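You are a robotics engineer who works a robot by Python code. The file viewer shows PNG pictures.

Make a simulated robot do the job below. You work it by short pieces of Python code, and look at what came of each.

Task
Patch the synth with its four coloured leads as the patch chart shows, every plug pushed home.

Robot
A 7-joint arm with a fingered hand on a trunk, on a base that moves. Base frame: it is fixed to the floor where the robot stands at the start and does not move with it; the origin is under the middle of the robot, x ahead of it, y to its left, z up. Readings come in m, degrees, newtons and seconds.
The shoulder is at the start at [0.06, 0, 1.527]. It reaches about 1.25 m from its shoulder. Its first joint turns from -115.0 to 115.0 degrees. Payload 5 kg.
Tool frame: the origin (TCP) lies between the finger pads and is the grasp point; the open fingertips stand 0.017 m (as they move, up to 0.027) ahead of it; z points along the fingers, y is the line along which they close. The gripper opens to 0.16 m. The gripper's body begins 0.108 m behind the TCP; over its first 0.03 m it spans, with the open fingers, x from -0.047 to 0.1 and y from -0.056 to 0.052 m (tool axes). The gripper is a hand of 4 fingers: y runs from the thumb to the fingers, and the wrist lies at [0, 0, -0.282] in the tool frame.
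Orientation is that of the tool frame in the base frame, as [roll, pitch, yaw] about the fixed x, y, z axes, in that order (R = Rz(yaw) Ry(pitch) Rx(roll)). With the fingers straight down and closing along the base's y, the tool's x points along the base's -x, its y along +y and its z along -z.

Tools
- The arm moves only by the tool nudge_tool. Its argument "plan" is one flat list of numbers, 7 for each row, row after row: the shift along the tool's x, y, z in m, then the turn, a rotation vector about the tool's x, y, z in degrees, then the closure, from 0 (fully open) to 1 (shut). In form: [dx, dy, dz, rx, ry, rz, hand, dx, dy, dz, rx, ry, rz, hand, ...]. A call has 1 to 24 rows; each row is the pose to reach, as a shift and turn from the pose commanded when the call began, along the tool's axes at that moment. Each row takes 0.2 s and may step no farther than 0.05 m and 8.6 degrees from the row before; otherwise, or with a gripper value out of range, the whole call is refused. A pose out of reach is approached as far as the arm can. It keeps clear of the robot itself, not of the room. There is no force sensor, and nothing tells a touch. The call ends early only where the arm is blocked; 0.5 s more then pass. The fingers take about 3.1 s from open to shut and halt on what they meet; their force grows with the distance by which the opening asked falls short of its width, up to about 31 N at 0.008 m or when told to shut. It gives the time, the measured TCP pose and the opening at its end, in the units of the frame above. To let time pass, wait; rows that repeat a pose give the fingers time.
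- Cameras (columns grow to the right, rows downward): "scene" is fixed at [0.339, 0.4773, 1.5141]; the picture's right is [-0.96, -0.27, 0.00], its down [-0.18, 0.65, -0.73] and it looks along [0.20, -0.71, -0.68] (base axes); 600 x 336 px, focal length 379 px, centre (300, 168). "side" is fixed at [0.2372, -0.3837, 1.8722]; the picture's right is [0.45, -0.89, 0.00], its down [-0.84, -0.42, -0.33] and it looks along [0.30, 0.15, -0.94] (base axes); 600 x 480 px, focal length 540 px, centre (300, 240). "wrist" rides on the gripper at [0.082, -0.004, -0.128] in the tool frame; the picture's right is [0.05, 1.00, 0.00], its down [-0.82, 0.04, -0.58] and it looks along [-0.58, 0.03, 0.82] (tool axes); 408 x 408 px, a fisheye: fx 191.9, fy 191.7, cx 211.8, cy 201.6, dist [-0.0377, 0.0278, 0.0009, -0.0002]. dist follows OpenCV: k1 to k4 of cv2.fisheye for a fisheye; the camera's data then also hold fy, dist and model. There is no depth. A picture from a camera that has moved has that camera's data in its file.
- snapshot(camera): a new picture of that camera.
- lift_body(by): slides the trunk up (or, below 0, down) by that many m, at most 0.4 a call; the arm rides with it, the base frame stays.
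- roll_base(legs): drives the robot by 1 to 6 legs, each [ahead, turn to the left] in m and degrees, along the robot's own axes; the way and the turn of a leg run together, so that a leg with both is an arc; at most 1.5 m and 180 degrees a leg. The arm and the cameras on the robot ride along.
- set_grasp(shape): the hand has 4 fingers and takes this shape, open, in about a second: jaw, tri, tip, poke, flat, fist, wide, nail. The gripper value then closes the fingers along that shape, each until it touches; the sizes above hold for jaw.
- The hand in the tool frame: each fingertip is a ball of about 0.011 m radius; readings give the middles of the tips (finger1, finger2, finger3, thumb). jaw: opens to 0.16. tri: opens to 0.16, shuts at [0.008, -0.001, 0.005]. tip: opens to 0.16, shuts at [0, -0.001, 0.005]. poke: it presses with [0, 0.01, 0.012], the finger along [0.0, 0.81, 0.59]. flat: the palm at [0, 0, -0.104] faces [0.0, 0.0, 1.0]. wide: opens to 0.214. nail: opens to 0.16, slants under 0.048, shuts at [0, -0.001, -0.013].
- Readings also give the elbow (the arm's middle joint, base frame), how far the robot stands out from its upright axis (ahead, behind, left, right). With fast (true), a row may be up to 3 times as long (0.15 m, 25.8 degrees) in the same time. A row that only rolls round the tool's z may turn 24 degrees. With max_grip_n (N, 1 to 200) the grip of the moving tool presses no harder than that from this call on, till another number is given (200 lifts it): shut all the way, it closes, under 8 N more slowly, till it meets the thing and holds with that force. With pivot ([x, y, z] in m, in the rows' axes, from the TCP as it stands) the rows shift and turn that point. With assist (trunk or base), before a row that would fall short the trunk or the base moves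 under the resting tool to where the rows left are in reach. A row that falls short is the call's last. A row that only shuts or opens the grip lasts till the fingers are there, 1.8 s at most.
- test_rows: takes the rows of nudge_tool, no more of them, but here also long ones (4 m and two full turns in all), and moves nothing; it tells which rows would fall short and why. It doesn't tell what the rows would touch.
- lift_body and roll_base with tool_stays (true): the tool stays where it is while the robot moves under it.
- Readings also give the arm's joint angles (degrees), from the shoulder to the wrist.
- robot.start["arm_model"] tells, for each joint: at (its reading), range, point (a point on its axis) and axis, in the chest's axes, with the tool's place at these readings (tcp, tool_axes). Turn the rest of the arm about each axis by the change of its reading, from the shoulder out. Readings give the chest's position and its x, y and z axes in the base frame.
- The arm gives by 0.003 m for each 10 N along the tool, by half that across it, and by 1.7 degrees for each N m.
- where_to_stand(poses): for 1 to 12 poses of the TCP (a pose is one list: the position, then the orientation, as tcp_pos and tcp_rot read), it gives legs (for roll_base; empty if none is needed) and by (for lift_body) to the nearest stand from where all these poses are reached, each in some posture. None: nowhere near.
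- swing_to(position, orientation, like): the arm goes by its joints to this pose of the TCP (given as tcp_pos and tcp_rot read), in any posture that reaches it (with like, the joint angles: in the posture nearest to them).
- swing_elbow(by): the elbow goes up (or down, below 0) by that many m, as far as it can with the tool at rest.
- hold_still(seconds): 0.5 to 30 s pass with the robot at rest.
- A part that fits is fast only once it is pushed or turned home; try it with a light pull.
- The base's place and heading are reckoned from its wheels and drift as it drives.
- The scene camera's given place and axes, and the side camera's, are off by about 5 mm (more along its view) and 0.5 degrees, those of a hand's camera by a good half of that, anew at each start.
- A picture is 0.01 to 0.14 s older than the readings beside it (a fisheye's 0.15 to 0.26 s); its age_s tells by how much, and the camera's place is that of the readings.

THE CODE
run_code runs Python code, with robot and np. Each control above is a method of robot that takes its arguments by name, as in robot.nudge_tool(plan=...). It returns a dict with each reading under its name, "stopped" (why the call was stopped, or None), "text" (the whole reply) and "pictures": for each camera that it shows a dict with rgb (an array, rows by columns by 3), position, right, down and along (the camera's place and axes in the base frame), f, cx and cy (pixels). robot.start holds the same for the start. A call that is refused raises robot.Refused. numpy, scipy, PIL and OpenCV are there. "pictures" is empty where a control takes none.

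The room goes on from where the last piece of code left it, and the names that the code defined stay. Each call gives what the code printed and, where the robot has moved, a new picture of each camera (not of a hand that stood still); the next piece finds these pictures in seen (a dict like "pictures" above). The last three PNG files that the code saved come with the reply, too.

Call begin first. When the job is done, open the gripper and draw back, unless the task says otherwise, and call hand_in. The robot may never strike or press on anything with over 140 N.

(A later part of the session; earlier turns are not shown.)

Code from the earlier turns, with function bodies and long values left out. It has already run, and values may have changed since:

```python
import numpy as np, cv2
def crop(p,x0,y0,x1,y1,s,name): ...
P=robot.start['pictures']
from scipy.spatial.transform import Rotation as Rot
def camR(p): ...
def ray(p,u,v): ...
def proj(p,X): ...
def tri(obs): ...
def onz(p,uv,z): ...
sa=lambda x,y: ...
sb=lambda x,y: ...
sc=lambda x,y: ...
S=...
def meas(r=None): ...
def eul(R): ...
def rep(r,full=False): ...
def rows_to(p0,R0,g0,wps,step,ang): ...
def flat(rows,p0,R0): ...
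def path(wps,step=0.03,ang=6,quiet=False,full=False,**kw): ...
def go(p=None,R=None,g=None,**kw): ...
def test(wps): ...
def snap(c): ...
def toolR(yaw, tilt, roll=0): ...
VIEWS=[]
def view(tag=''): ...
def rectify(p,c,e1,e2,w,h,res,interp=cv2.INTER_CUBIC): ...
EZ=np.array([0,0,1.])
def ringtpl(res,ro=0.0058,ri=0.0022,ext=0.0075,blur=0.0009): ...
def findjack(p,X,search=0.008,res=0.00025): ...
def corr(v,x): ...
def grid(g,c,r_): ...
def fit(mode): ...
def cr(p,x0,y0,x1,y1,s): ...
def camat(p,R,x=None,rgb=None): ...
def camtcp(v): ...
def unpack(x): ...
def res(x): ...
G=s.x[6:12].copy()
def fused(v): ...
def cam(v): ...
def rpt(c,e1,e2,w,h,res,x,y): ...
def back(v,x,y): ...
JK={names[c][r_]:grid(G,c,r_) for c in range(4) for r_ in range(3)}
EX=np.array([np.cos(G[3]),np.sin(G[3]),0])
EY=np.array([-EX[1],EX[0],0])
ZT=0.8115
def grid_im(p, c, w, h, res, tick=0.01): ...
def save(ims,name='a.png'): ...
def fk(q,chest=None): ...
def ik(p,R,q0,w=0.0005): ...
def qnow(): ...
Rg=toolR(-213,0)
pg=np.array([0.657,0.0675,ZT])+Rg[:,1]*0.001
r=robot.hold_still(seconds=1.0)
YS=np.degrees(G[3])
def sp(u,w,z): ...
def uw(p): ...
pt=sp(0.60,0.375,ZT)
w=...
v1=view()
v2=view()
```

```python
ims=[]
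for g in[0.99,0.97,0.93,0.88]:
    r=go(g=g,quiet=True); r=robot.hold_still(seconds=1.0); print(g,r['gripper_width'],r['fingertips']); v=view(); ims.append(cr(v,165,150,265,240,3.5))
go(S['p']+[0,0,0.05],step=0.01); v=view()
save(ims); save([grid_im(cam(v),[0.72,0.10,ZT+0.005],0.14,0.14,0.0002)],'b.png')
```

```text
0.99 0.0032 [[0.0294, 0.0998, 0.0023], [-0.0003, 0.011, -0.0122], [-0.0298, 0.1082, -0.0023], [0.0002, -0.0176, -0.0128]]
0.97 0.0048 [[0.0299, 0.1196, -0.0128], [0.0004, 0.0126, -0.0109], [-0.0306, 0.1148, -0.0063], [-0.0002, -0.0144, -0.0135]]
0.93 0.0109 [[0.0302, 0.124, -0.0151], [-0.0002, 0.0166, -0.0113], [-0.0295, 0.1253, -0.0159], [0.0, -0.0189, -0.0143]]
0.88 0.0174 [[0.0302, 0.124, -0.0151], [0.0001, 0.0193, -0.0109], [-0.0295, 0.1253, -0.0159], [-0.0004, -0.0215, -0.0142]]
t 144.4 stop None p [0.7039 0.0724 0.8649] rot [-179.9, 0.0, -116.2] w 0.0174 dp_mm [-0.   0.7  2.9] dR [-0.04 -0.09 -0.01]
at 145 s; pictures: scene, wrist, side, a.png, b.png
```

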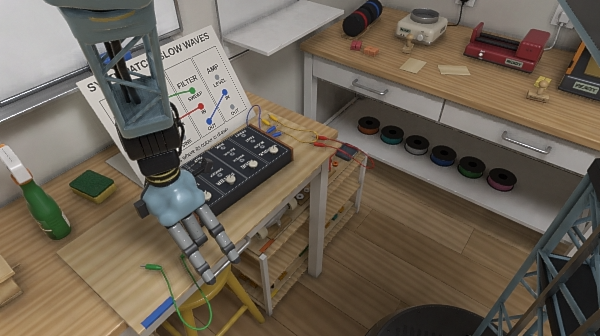

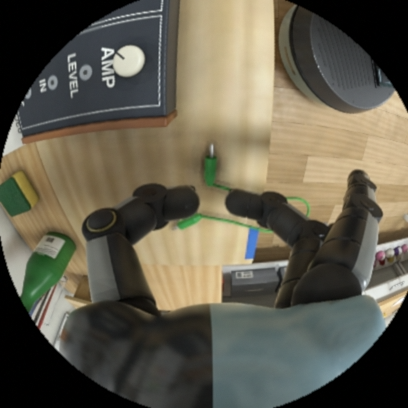

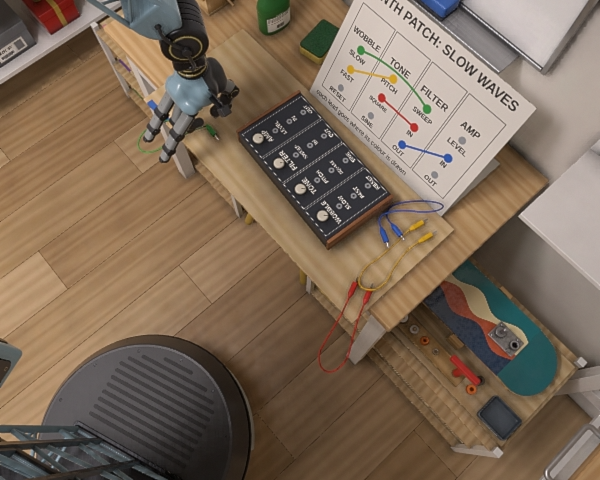

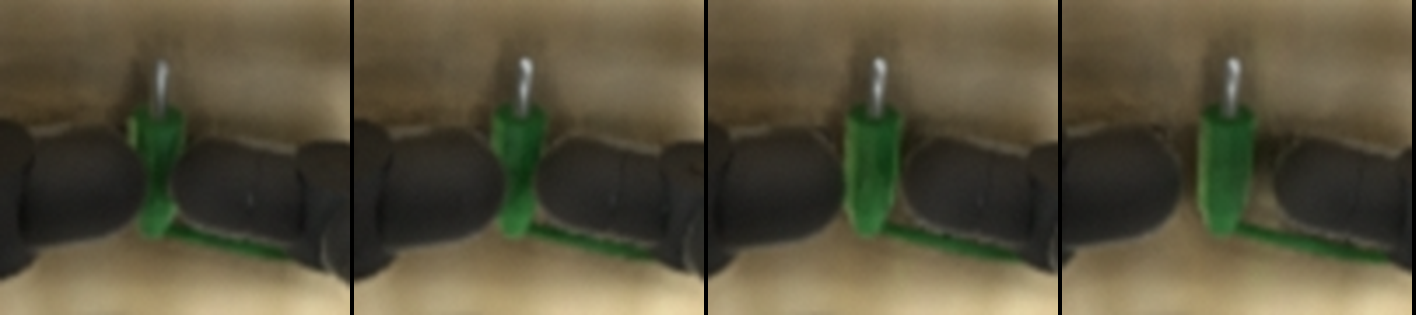

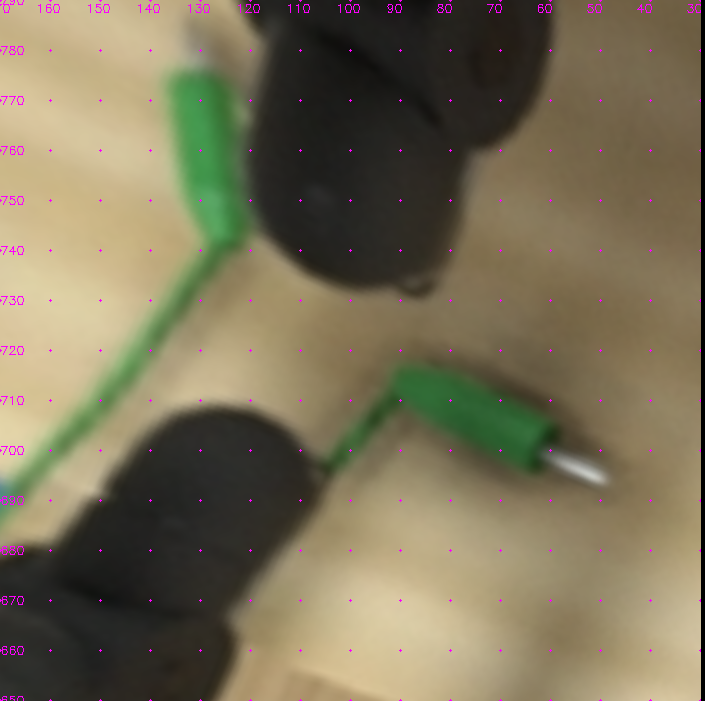

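```python
print('wood thing',onz(P['scene'],(10,298),0.81),onz(P['side'],(212,12),0.81),'bottle',onz(P['scene'],(57,232),0.81),'sponge',onz(P['scene'],(93,190),0.82))
PC=np.array([0,-0.001,0.005])
def pickR(ayaw,tilt=60,roll=0):
    a=np.array([np.cos(np.radians(ayaw)),np.sin(np.radians(ayaw)),0])
    return Rot.from_rotvec(-a*np.radians(roll)).as_matrix()@toolR(ayaw+180,-tilt)
print(pickR(0,60,8))
def follow(wps,q):
    out=[]
    rows=rows_to(wps[0][0],wps[0][1],0,[(p,R,0) for p,R in wps],0.05,10)
    for p,R,_ in rows:
        q,e=ik(p,R,q); out.append(np.r_[q,e])
    return np.array(out)
Rp=pickR(-115.2); pp=np.array([0.7085,0.0777,ZT+0.0115])
Ri=toolR(YS,30); pi_=JK['SWEEP']+[0,0,0.03]
wp=[(pi_,Ri),(pi_+[0,0,0.07],Ri),(pp+[0,0,0.12],Rp),(pp,Rp)]
o=follow(wp,np.array([24,70,11,90,-30,45,-45.])); print(np.round(o[::2],1)); print(np.round(o[-1],1))
test([(S['p']+[0,0,0.05],S['R']),(pp+[0,0,0.08],Rp),(pp,Rp),(pp+[0,0,0.12],Rp),(pi_+[0,0,0.07],Ri),(pi_,Ri)])
```

```text
wood thing [0.9985 0.2659 0.81  ] [1.0011 0.2417 0.81  ] bottle [1.0265 0.1033 0.81  ] sponge [ 1.0246 -0.0272  0.82  ]
[[ 0.5    -0.      0.866 ]
 [ 0.1205 -0.9903 -0.0696]
 [ 0.8576  0.1392 -0.4951]]
[[  -8.    81.   -16.7  101.9    0.6  -27.8  -55.4    0. ]
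 [  -8.1   73.   -17.1  108.4   -1.3  -26.6  -55.8    0. ]
 [ -11.5   71.8  -17.5  103.4   -7.7   -8.4  -61.5    0. ]
 [ -13.1   72.2  -15.2   96.1  -13.6   10.5  -68.3    0. ]
 [ -14.5   74.9  -12.    86.9  -17.6   29.4  -76.9    0. ]
 [ -16.5   79.7   -9.4   76.1  -20.5   47.6  -86.8    0. ]
 [ -19.3   86.3   -7.6   64.   -23.5   64.9  -97.8    0. ]
 [ -22.6   94.3   -6.9   50.4  -26.9   80.9 -110.4    0. ]
 [ -23.9  105.8   -6.9   32.7  -28.9   91.4 -119.     0. ]
 [ -22.8  120.2   -9.1   10.3  -27.5   93.9 -122.5    0.1]]
[ -22.8  120.2   -9.1   10.3  -27.5   93.9 -122.5    0.1]
would fall short: row 2, 3, 4, 5, 6 (row 2: joint 7 at its end (1 is at the shoulder); short by 0.009 m and 48.0 degrees; another posture of the arm reaches the last pose; with assist the robot looks for a place from which the rows are in reach)
fingertips at the last pose, as now bent (base frame): [[0.744, -0.006, 0.884], [0.723, -0.112, 0.896], [0.791, -0.028, 0.914], [0.703, -0.149, 0.898]]
at 145 s; pictures: scene, wrist, side
```

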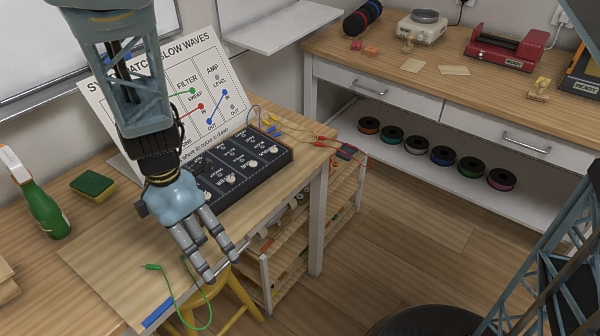

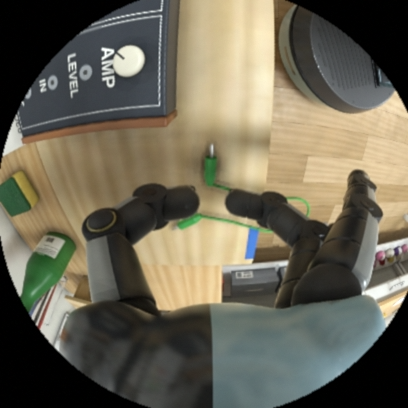

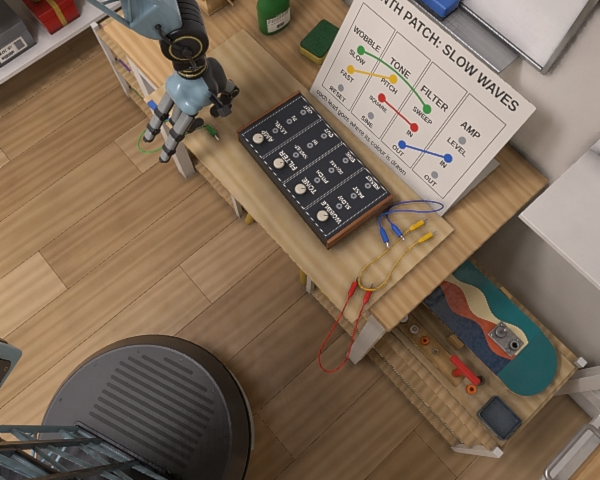

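```python
go([0.70,0.07,0.98],quiet=True)
r=robot.set_grasp(shape='tip'); S['g']=0
path([([0.68,0.07,0.98],toolR(y,0),0.87) for y in(-200,-110,-26)],ang=8,full=True)
r=robot.lift_body(by=-0.15,tool_stays=True); rep(r,True)
w=[(np.array([0.70,0.07,0.96]),toolR(40,-10)),(pp+[0,0,0.08],Rp),(pp,Rp),(pp+[0,0,0.12],Rp),(pi_+[0,0,0.07],Ri),(pi_,Ri)]
test(w)
```

```text
t 155.3 stop None p [0.68   0.07   0.9796] rot [179.9, 0.1, 154.2] w 0.0212 dp_mm [ 0.   0.  -0.4] dR [ 0.05 -0.13  0.2 ]
  tips [[0.0302, 0.1233, -0.0141], [0.0001, 0.0214, 0.0062], [-0.0295, 0.1253, -0.0159], [-0.0001, -0.0226, 0.0032]] 
  q [-1.0, 66.2, 6.7, 100.6, -25.2, 14.5, -36.0] elbow [0.5319, 0.0132, 1.6975] chest [-0.0007, -0.0002, 1.536] base [-0.0044, 0.0011, 0.0]
t 158.1 stop None p [0.6795 0.0707 0.9798] rot [179.9, 0.2, 153.9] w 0.0212 dp_mm [-0.5  0.7 -0.2] dR [ 0.   -0.22 -0.1 ]
  tips [[0.0302, 0.1233, -0.0141], [0.0001, 0.0214, 0.0062], [-0.0295, 0.1253, -0.0159], [-0.0001, -0.0226, 0.0032]] 
  q [2.6, 50.8, 11.4, 108.0, -22.9, 23.2, -38.1] elbow [0.4745, -0.0098, 1.6694] chest [0.0003, 0.0007, 1.3879] base [-0.0044, 0.0011, 0.0]
every row is in reach
fingertips at the last pose, as now bent (base frame): [[0.744, -0.007, 0.883], [0.731, -0.115, 0.881], [0.791, -0.029, 0.914], [0.711, -0.154, 0.882]]
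at 158 s; pictures: scene, wrist, side
```

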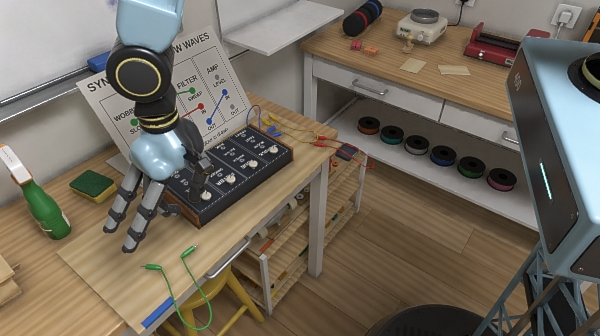

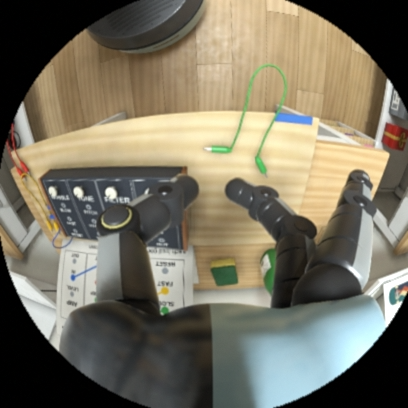

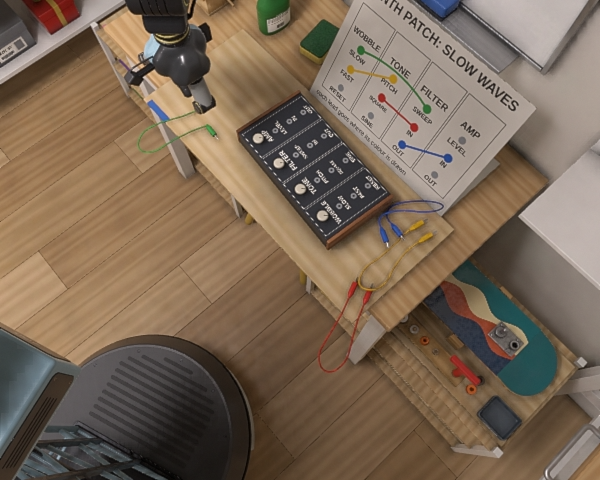

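```python
def tcpfor(pc,R): return np.asarray(pc)-R@PC
path([(np.array([0.70,0.07,0.96]),toolR(40,-10),None),(tcpfor(pp+[0,0,0.08],Rp),Rp,None),(tcpfor(pp+[0,0,0.03],Rp),Rp,0.89)],ang=7,full=True)
v=view('g2 slant')
save([grid_im(cam(v),[0.705,0.07,ZT+0.005],0.08,0.08,0.00015),cr(v,130,110,300,260,4)])
```

```text
t 162.6 stop None p [0.7098 0.0813 0.8558] rot [180.0, -60.1, -115.3] w 0.0168 dp_mm [ 0.4 -0.7  0.3] dR [-0.09  0.04 -0.1 ]
  tips [[0.0302, 0.1225, -0.0114], [0.0, 0.019, 0.0063], [-0.0298, 0.1176, -0.0087], [0.0005, -0.0224, 0.0044]] 
  q [-15.9, 91.6, 12.9, 51.7, -48.7, 94.0, -109.6] elbow [0.5347, 0.1428, 1.3307] chest [0.0001, 0.0007, 1.388] base [-0.0044, 0.0011, 0.0]
at 163 s; pictures: scene, wrist, side, a.png
```

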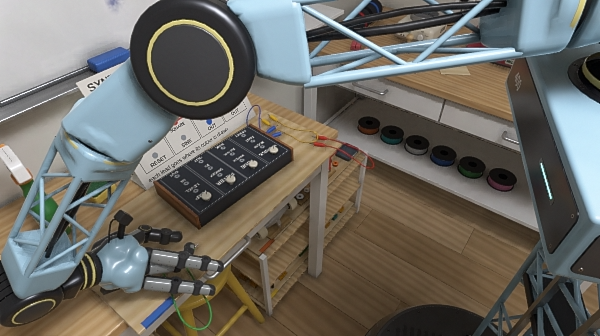

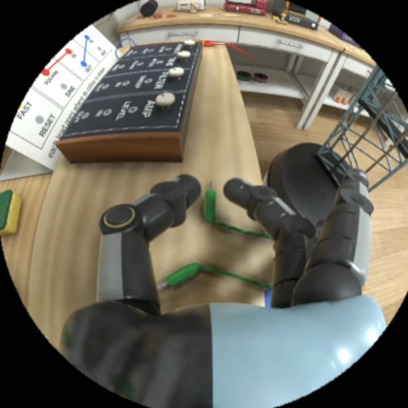

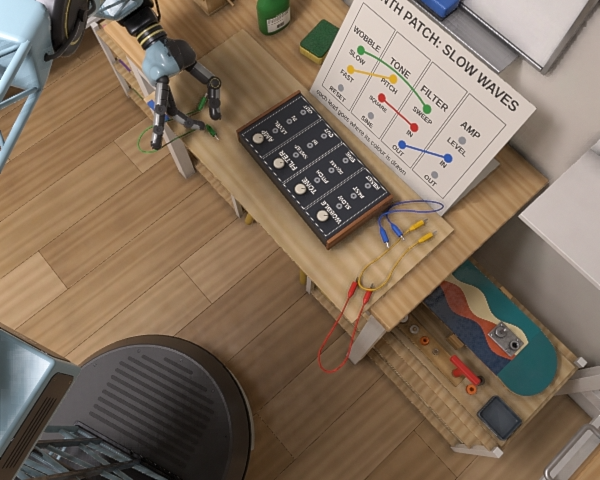

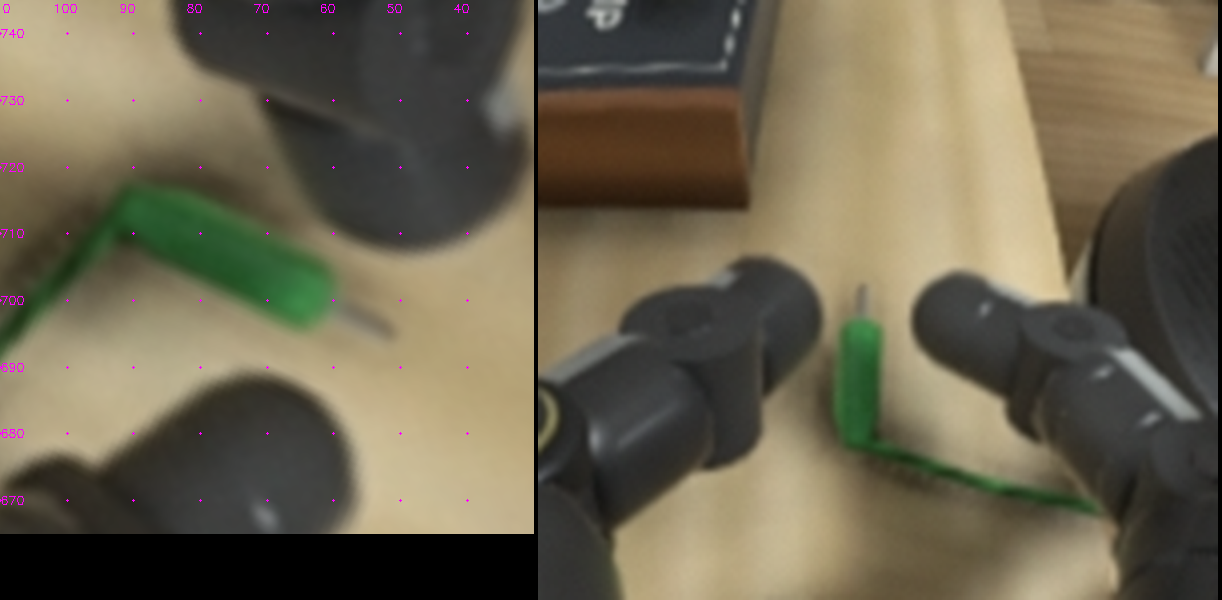

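```python
Rp=pickR(-115.4,60,5); pp=np.array([0.7085,0.0775,ZT+0.0115])
for dz in[0.012,0.005,0.003,0.0015,0.0]:
    r=go(tcpfor(pp+[0,0,dz],Rp),Rp,step=0.008,quiet=True); p,R=meas(r); print(dz,np.round((p-S['p'])*1000,1),np.round(Rot.from_matrix(R@S['R'].T).as_rotvec(degrees=True),2),r['gripper_width'],r['fingertips'])
v=view(); print(np.round((camtcp(v)[0]-S['p'])*1000,1))
save([cr(v,150,130,290,260,5),cr(snap('scene'),130,210,250,320,6)])
```

```text
0.012 [-0.1  0.3 -0.9] [-0.32  0.24 -0.02] 0.0163 [[0.0305, 0.1227, -0.0131], [0.0, 0.019, 0.0063], [-0.0304, 0.1251, -0.0145], [0.0005, -0.0224, 0.0044]]
0.005 [-0.7  0.3  2. ] [-0.14  0.14 -0.04] 0.0163 [[0.0305, 0.1227, -0.0131], [0.0, 0.019, 0.0063], [-0.0304, 0.1251, -0.0145], [0.0005, -0.0224, 0.0044]]
0.003 [-1.1  0.1  1.2] [-0.14  0.14 -0.04] 0.0163 [[0.0305, 0.1227, -0.0131], [0.0, 0.019, 0.0063], [-0.0304, 0.1251, -0.0145], [0.0005, -0.0224, 0.0044]]
0.0015 [ 1.6 -0.6  2.1] [-0.16  0.09  0.05] 0.0163 [[0.0305, 0.1227, -0.0131], [0.0, 0.019, 0.0063], [-0.0304, 0.1251, -0.0145], [0.0005, -0.0224, 0.0044]]
0.0 [-0.4  0.3  2.1] [-0.16  0.09  0.05] 0.0163 [[0.0305, 0.1227, -0.0131], [0.0, 0.019, 0.0063], [-0.0304, 0.1251, -0.0145], [0.0005, -0.0224, 0.0044]]
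[-0.2  0.1  2. ]
at 167 s; pictures: scene, wrist, side, a.png
```

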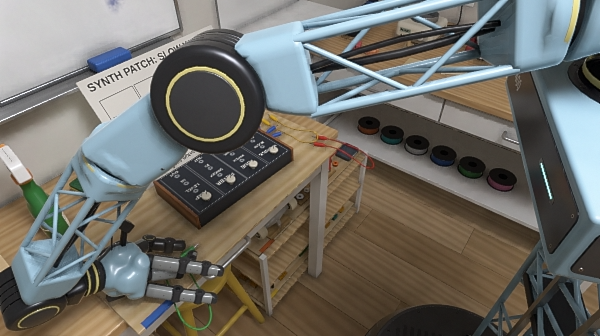

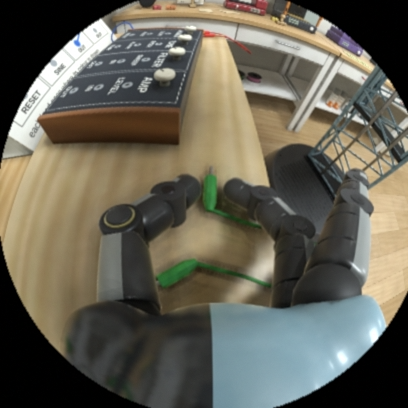

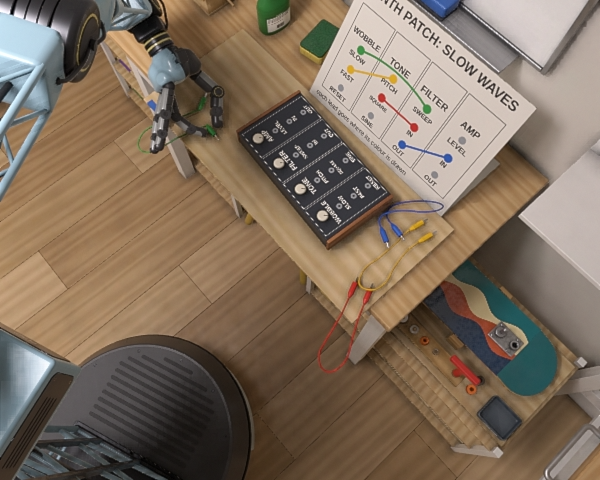

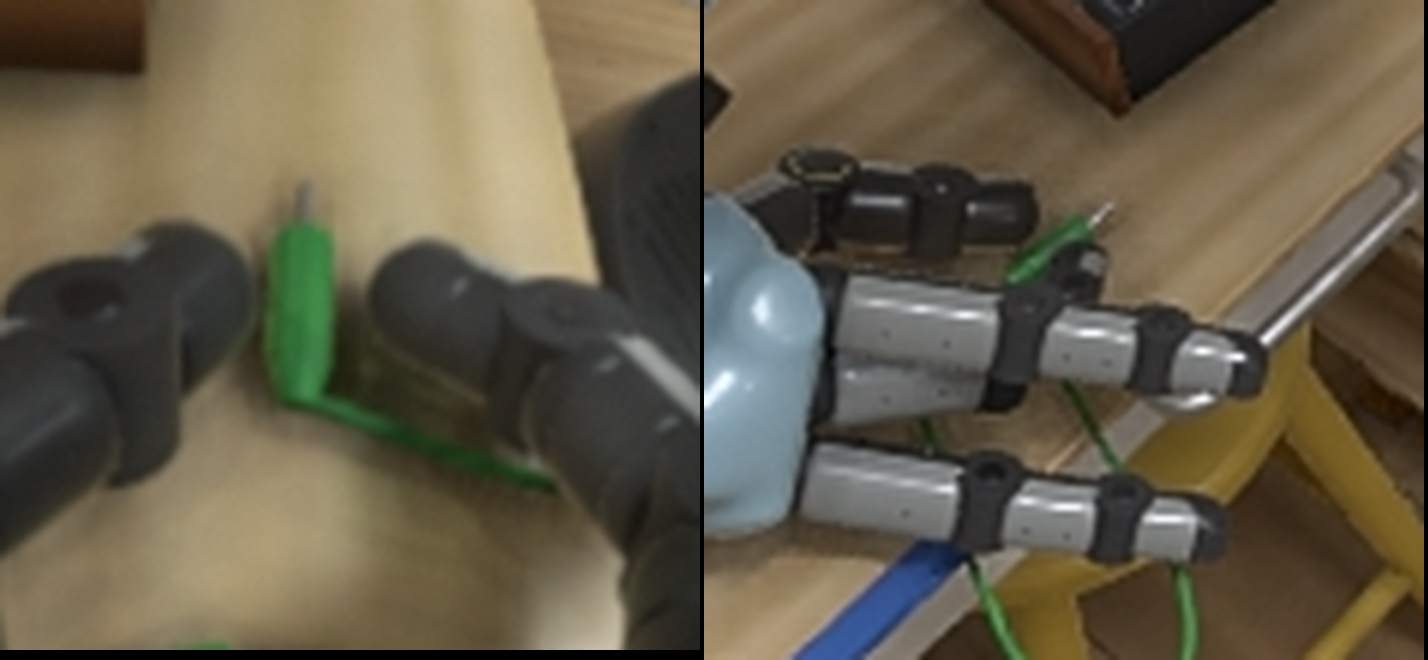

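```python
def dev(r):
    p,R=meas(r); return np.round((p-S['p'])*1000,1),np.round(Rot.from_matrix(R@S['R'].T).as_rotvec(degrees=True),2)
for dz in[-0.001,-0.002]:
    r=go(tcpfor(pp+[0,0,dz],Rp),Rp,quiet=True); print(dz,*dev(r),r['gripper_width'],r['fingertips'])
v0=view()
go(tcpfor(pp+[0,0,-0.0005],Rp),Rp,quiet=True)
r=go(g=1.0,max_grip_n=5,quiet=True); r=robot.hold_still(seconds=1.0); print(*dev(r),r['gripper_width'],r['fingertips']); v1=view()
r=go(S['p']+[0,0,0.012],step=0.004,quiet=True); r=robot.hold_still(seconds=1.0); print(*dev(r),r['gripper_width'],r['fingertips']); v2=view()
save([cr(x,170,150,260,240,5) for x in(v0,v1,v2)])
```

```text
-0.001 [-0.2  0.6  2.6] [-0.3  -0.03  0.11] 0.0166 [[0.0305, 0.1227, -0.0131], [0.0, 0.019, 0.0063], [-0.0304, 0.1251, -0.0145], [-0.0001, -0.0211, 0.0039]]
-0.002 [1.2 0.2 2.7] [-0.42 -0.1   0.18] 0.0166 [[0.0305, 0.1227, -0.0131], [0.0, 0.019, 0.0063], [-0.0304, 0.1251, -0.0145], [-0.0001, -0.0211, 0.0039]]
[-1.6 -0.9  2. ] [-0.09 -0.04  0.12] 0.002 [[0.03, 0.1014, 0.0005], [0.0, 0.0112, 0.0063], [-0.03, 0.1025, 0.0012], [-0.0004, -0.0141, 0.004]]
[-0.1 -0.1  0.6] [0.05 0.08 0.06] 0.0 [[0.0301, 0.0993, 0.0013], [-0.0005, 0.0072, 0.0061], [-0.0302, 0.1001, 0.0024], [0.0003, -0.0109, 0.0048]]
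at 175 s; pictures: scene, wrist, side, a.png
```

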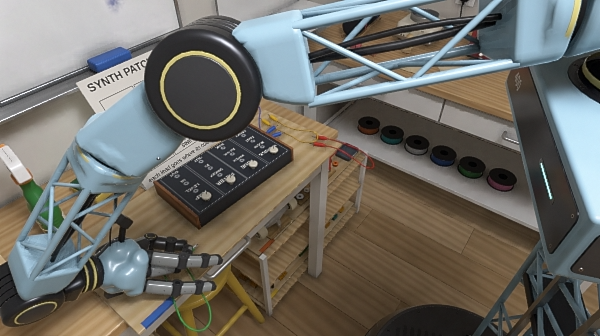

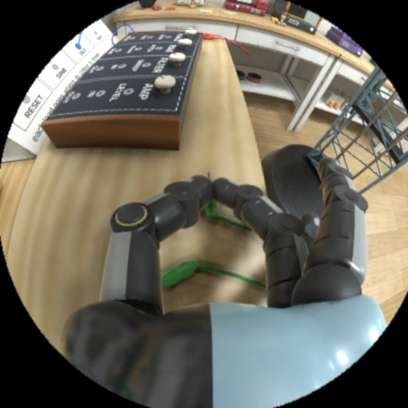

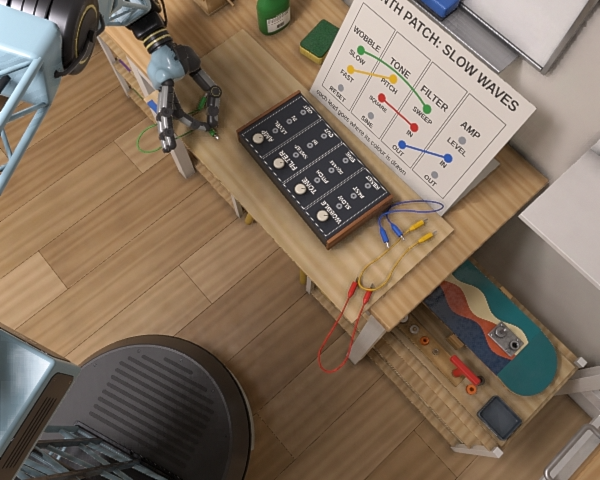

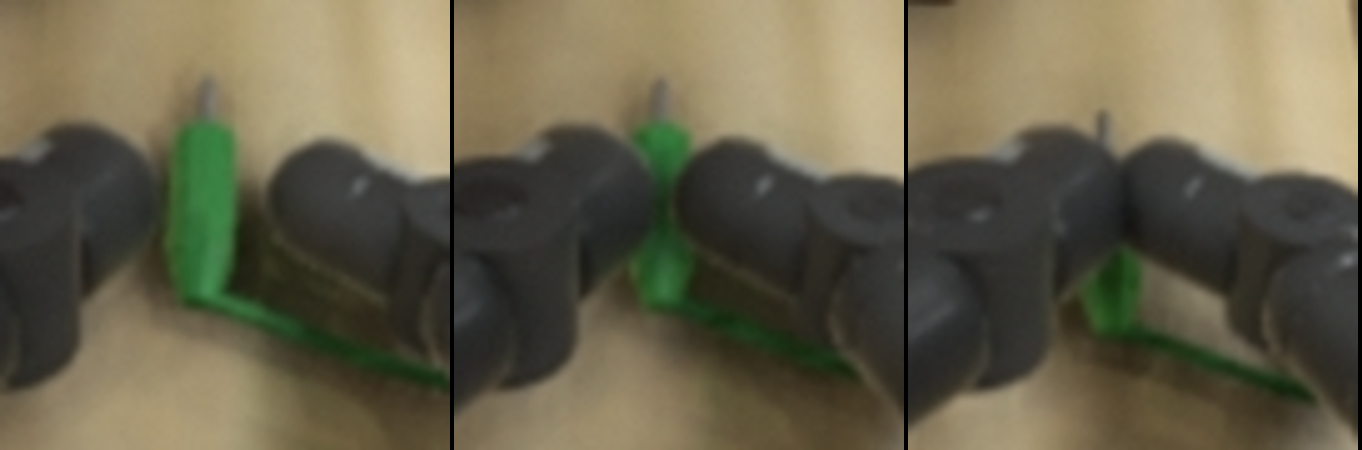

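```python
go(S['p']+[0,0,0.08],g=0.87,quiet=True)
path([(np.array([0.72,0.09,0.95]),toolR(30,-10),None),(np.array([0.76,0.12,0.90]),toolR(8,0),None)],ang=7)
r=robot.set_grasp(shape='nail'); S['g']=0
v=view('left area')
def uw_im(p,u,w,z,hu,hw,res,tick=0.01):
    # top view in the synth's axes: up = +EX (u), left = +EY (w)
    c=sp(u,w,z); im=rectify(p,c,-EY,-EX,hw,hu,res).copy()
    ws=np.arange(np.ceil((w-hw/2)/tick),np.floor((w+hw/2)/tick)+1)*tick; us=np.arange(np.ceil((u-hu/2)/tick),np.floor((u+hu/2)/tick)+1)*tick
    for y in ws:
        a=int(round((w-y+hw/2)/res)); cv2.putText(im,'%d'%round(y*1000),(a-12,12),0,0.4,(255,0,255),1)
        for x in us: cv2.circle(im,(a,int(round((u-x+hu/2)/res))),1,(255,0,255),-1)
    for x in us: cv2.putText(im,'%d'%round(x*1000),(0,int(round((u-x+hu/2)/res))+4),0,0.4,(255,0,255),1)
    return im
save(uw_im(cam(v),0.64,0.42,ZT+0.005,0.26,0.26,0.00025))
save([uw_im(cam(VIEWS[0]),0.68,0.2,ZT,0.36,0.72,0.0005,0.02)],'b.png')
```

```text
t 178.9 stop None p [0.7617 0.1204 0.9009] rot [179.9, -0.2, -171.8] w 0.0208 dp_mm [1.7 0.4 0.9] dR [0.07 0.21 0.2 ]
at 180 s; pictures: scene, wrist, side, a.png, b.png
```

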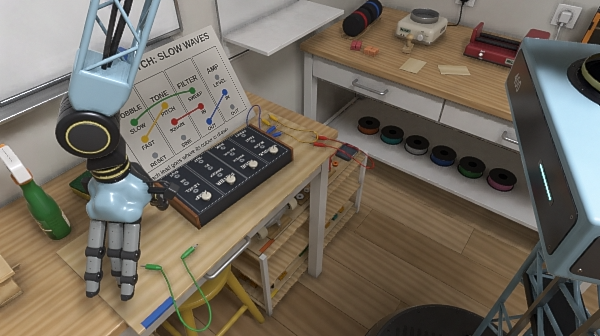

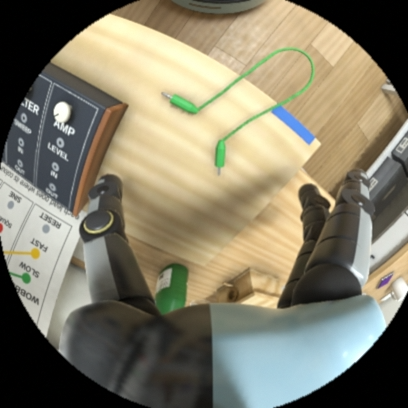

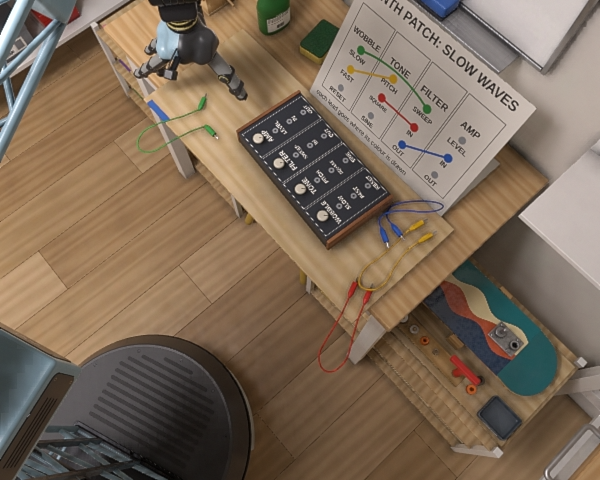

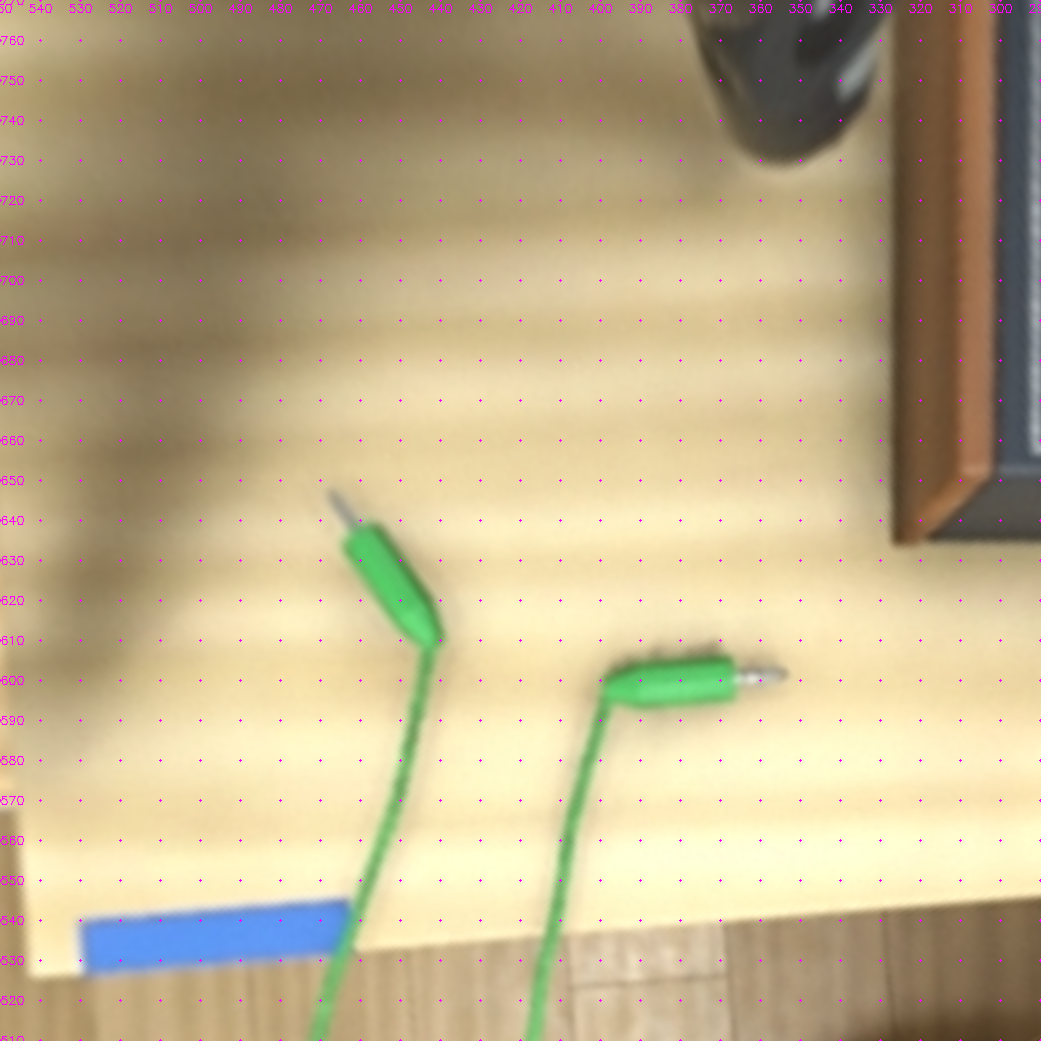

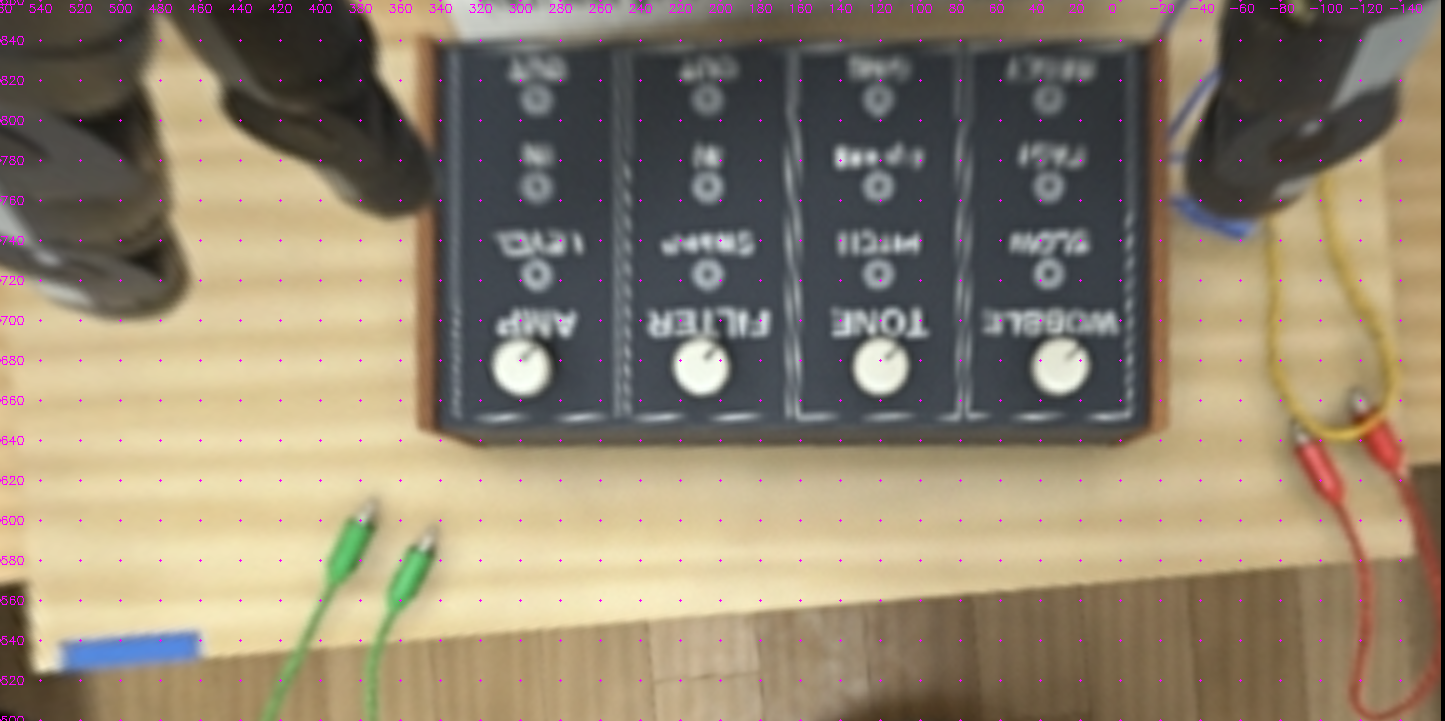

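```python
def nail_down(pxy,heading,zs=None,g=0.87,roll=0):
    zs=ZT if zs is None else zs
    R=toolR(heading,0,roll); p=np.array([pxy[0],pxy[1],zs])+R[:,1]*0.0015*np.array([1,1,0])
    if abs(S['g']-g)>1e-6:
        go(g=g,quiet=True); robot.hold_still(seconds=1.5)
    go(p+[0,0,0.03],R,quiet=True)
    go(p+[0,0,0.006],step=0.012,quiet=True)
    r=go(p+[0,0,-0.0012],step=0.004,quiet=True); print('down',*dev(r),r['gripper_width'],r['stopped']); return view('nail down')
def nail_close(lift=0.012):
    r=go(g=1.0,max_grip_n=5,quiet=True); r=robot.hold_still(seconds=0.8); print('shut',*dev(r),r['gripper_width'],r['fingertips'])
    r=go(S['p']+[0,0,lift],step=0.006,quiet=True); print('lift',*dev(r),r['gripper_width'],r['fingertips']); return view('nail held')
v1=nail_down(sp(0.625,0.4528,0),7.1)
v2=nail_close()
save([cr(x,160,140,270,250,5) for x in(v1,v2)])
```

```text
down [-0.9  0.4  0.6] [0.19 0.12 0.1 ] 0.0206 None
shut [-0.7  1.8  3.6] [0.76 0.4  0.2 ] 0.0036 [[0.0291, 0.1083, -0.0032], [0.0002, 0.0104, -0.0117], [-0.0293, 0.104, 0.0008], [0.0002, -0.0174, -0.0141]]
lift [-1.5  0.7  0.6] [0.09 0.11 0.1 ] 0.0036 [[0.0299, 0.1006, 0.002], [0.0002, 0.0104, -0.0117], [-0.0298, 0.0999, 0.0013], [0.0002, -0.0174, -0.0141]]
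at 192 s; pictures: scene, wrist, side, a.png
```

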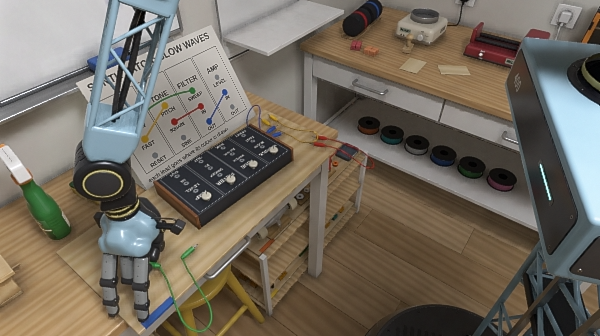

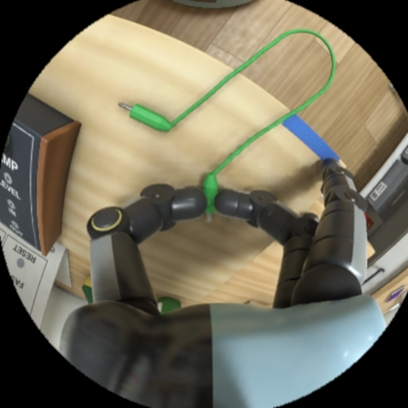

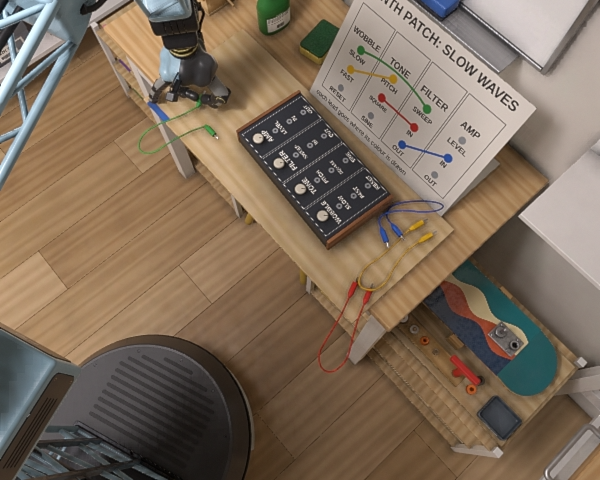

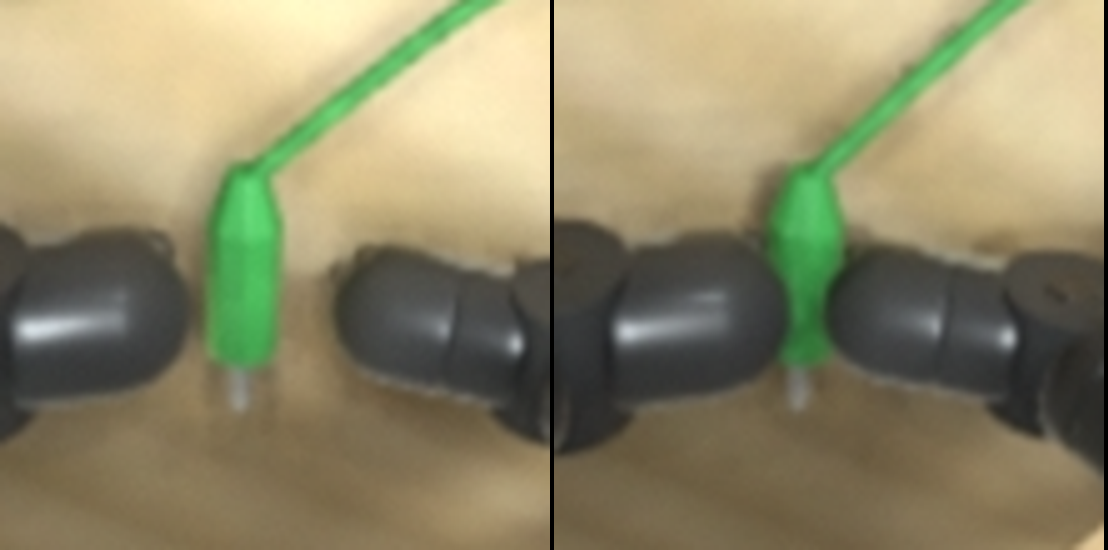

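```python
def nail_set(zs=None,idle_free=False,gopen=0.88):
    zs=ZT if zs is None else zs
    p=S['p'].copy()
    if not idle_free:
        p[2]=zs+0.0125; go(p,step=0.008,quiet=True)
        go(g=0.975,quiet=True); r=robot.hold_still(seconds=1.2); print('ease',r['gripper_width'],r['fingertips'])
    p[2]=zs+0.0005; r=go(p,step=0.005,quiet=True); print('set',*dev(r)); a=view()
    go(g=0.94,quiet=True); go(g=gopen,quiet=True); robot.hold_still(seconds=0.8); b=view()
    go(p+[0,0,0.012],step=0.006,quiet=True); go(p+[0,0,0.06],step=0.02,quiet=True); return a,b,view('after set')
path([(S['p']+[0,0,0.012],None,None),(sp(0.77,0.45,ZT+0.024),toolR(-10,0),None)],step=0.012)
a,b,c=nail_set()
save([cr(x,160,140,270,250,4) for x in(a,b,c)])
```

```text
t 195.3 stop None p [0.8903 0.0636 0.8374] rot [179.9, 0.0, 170.1] w 0.0036 dp_mm [ 0.7 -0.3  1.9] dR [ 0.1  -0.02  0.1 ]
ease 0.0043 [[0.0295, 0.1241, -0.0144], [0.0003, 0.0123, -0.0124], [-0.0299, 0.1247, -0.0151], [0.0001, -0.0143, -0.0149]]
set [-1.2 -1.7  3.3] [ 0.  -0.   0.1]
at 205 s; pictures: scene, wrist, side, a.png
```

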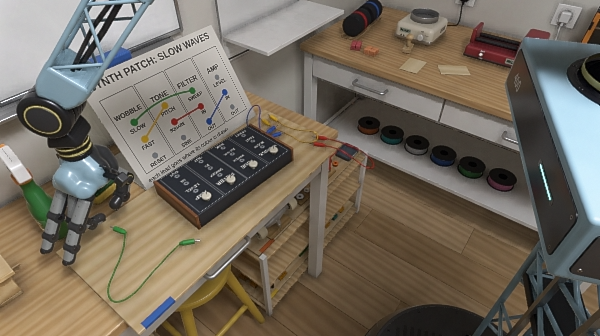

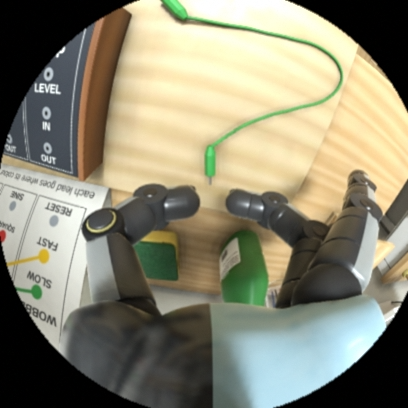

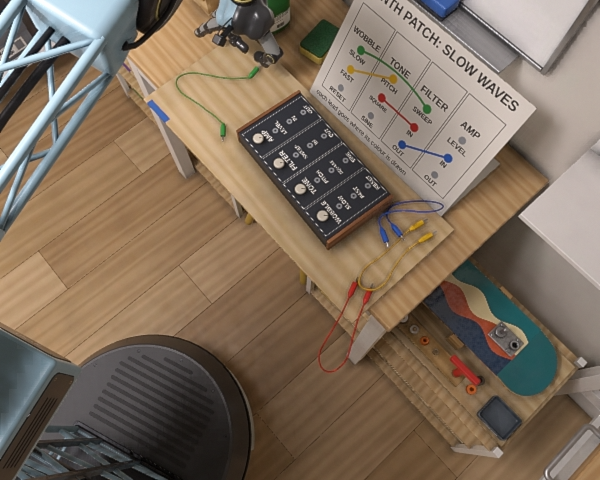

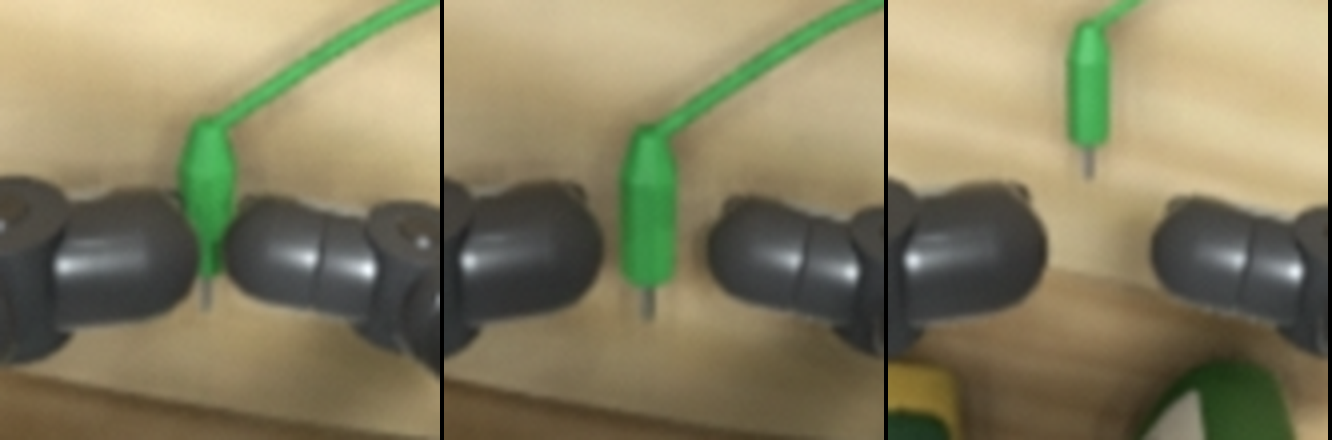

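```python
go(sp(0.64,0.39,ZT+0.08),toolR(25,0))
v=view('g2')
save(uw_im(cam(v),0.60,0.42,ZT+0.005,0.18,0.22,0.0002))
```

```text
t 206.7 stop None p [0.749  0.0669 0.8936] rot [-180.0, 0.4, -154.9] w 0.0169 dp_mm [ 2.6 -0.6  2.1] dR [ 0.17 -0.36  0.1 ]
at 207 s; pictures: scene, wrist, side, a.png
```

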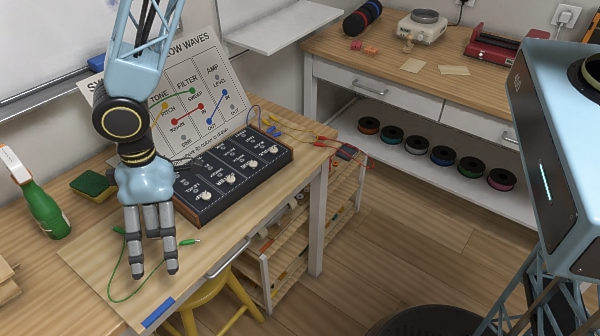

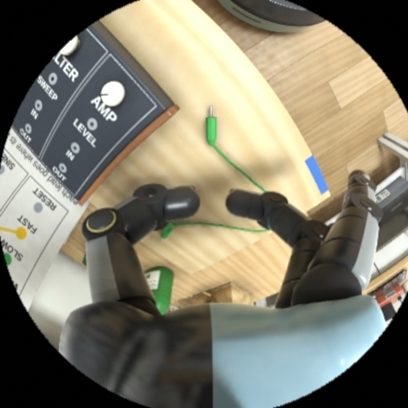

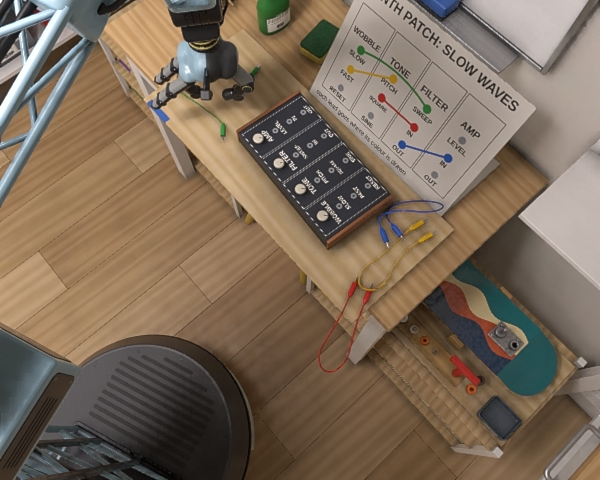

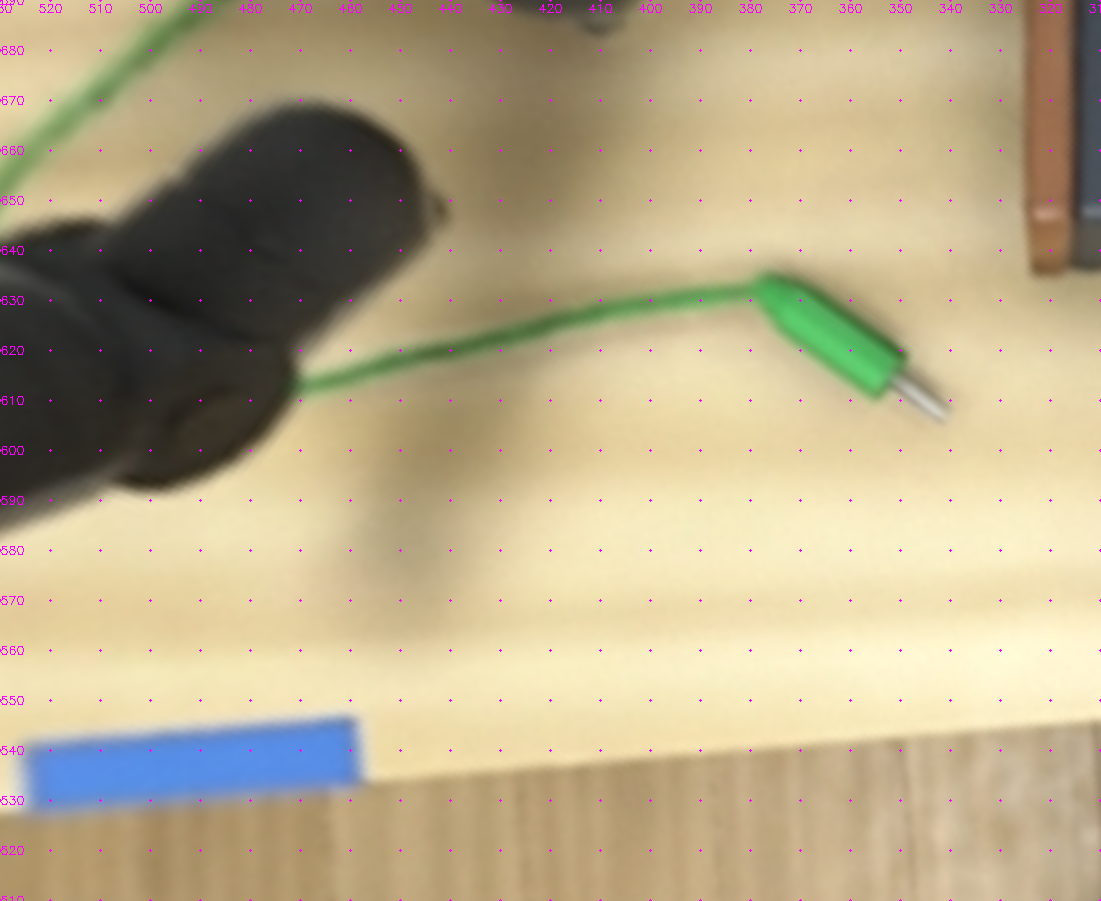

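```python
go(sp(0.625,0.37,ZT+0.07),toolR(60,0),0.84,quiet=True); robot.hold_still(seconds=0.8)
v1=nail_down(sp(0.6225,0.363,0),60,g=0.84)
save([cr(v1,60,80,330,280,4)])
```

```text
down [0.5 1.4 0. ] [ 0.09 -0.05  0.1 ] 0.0246 None
at 213 s; pictures: scene, wrist, side, a.png
```

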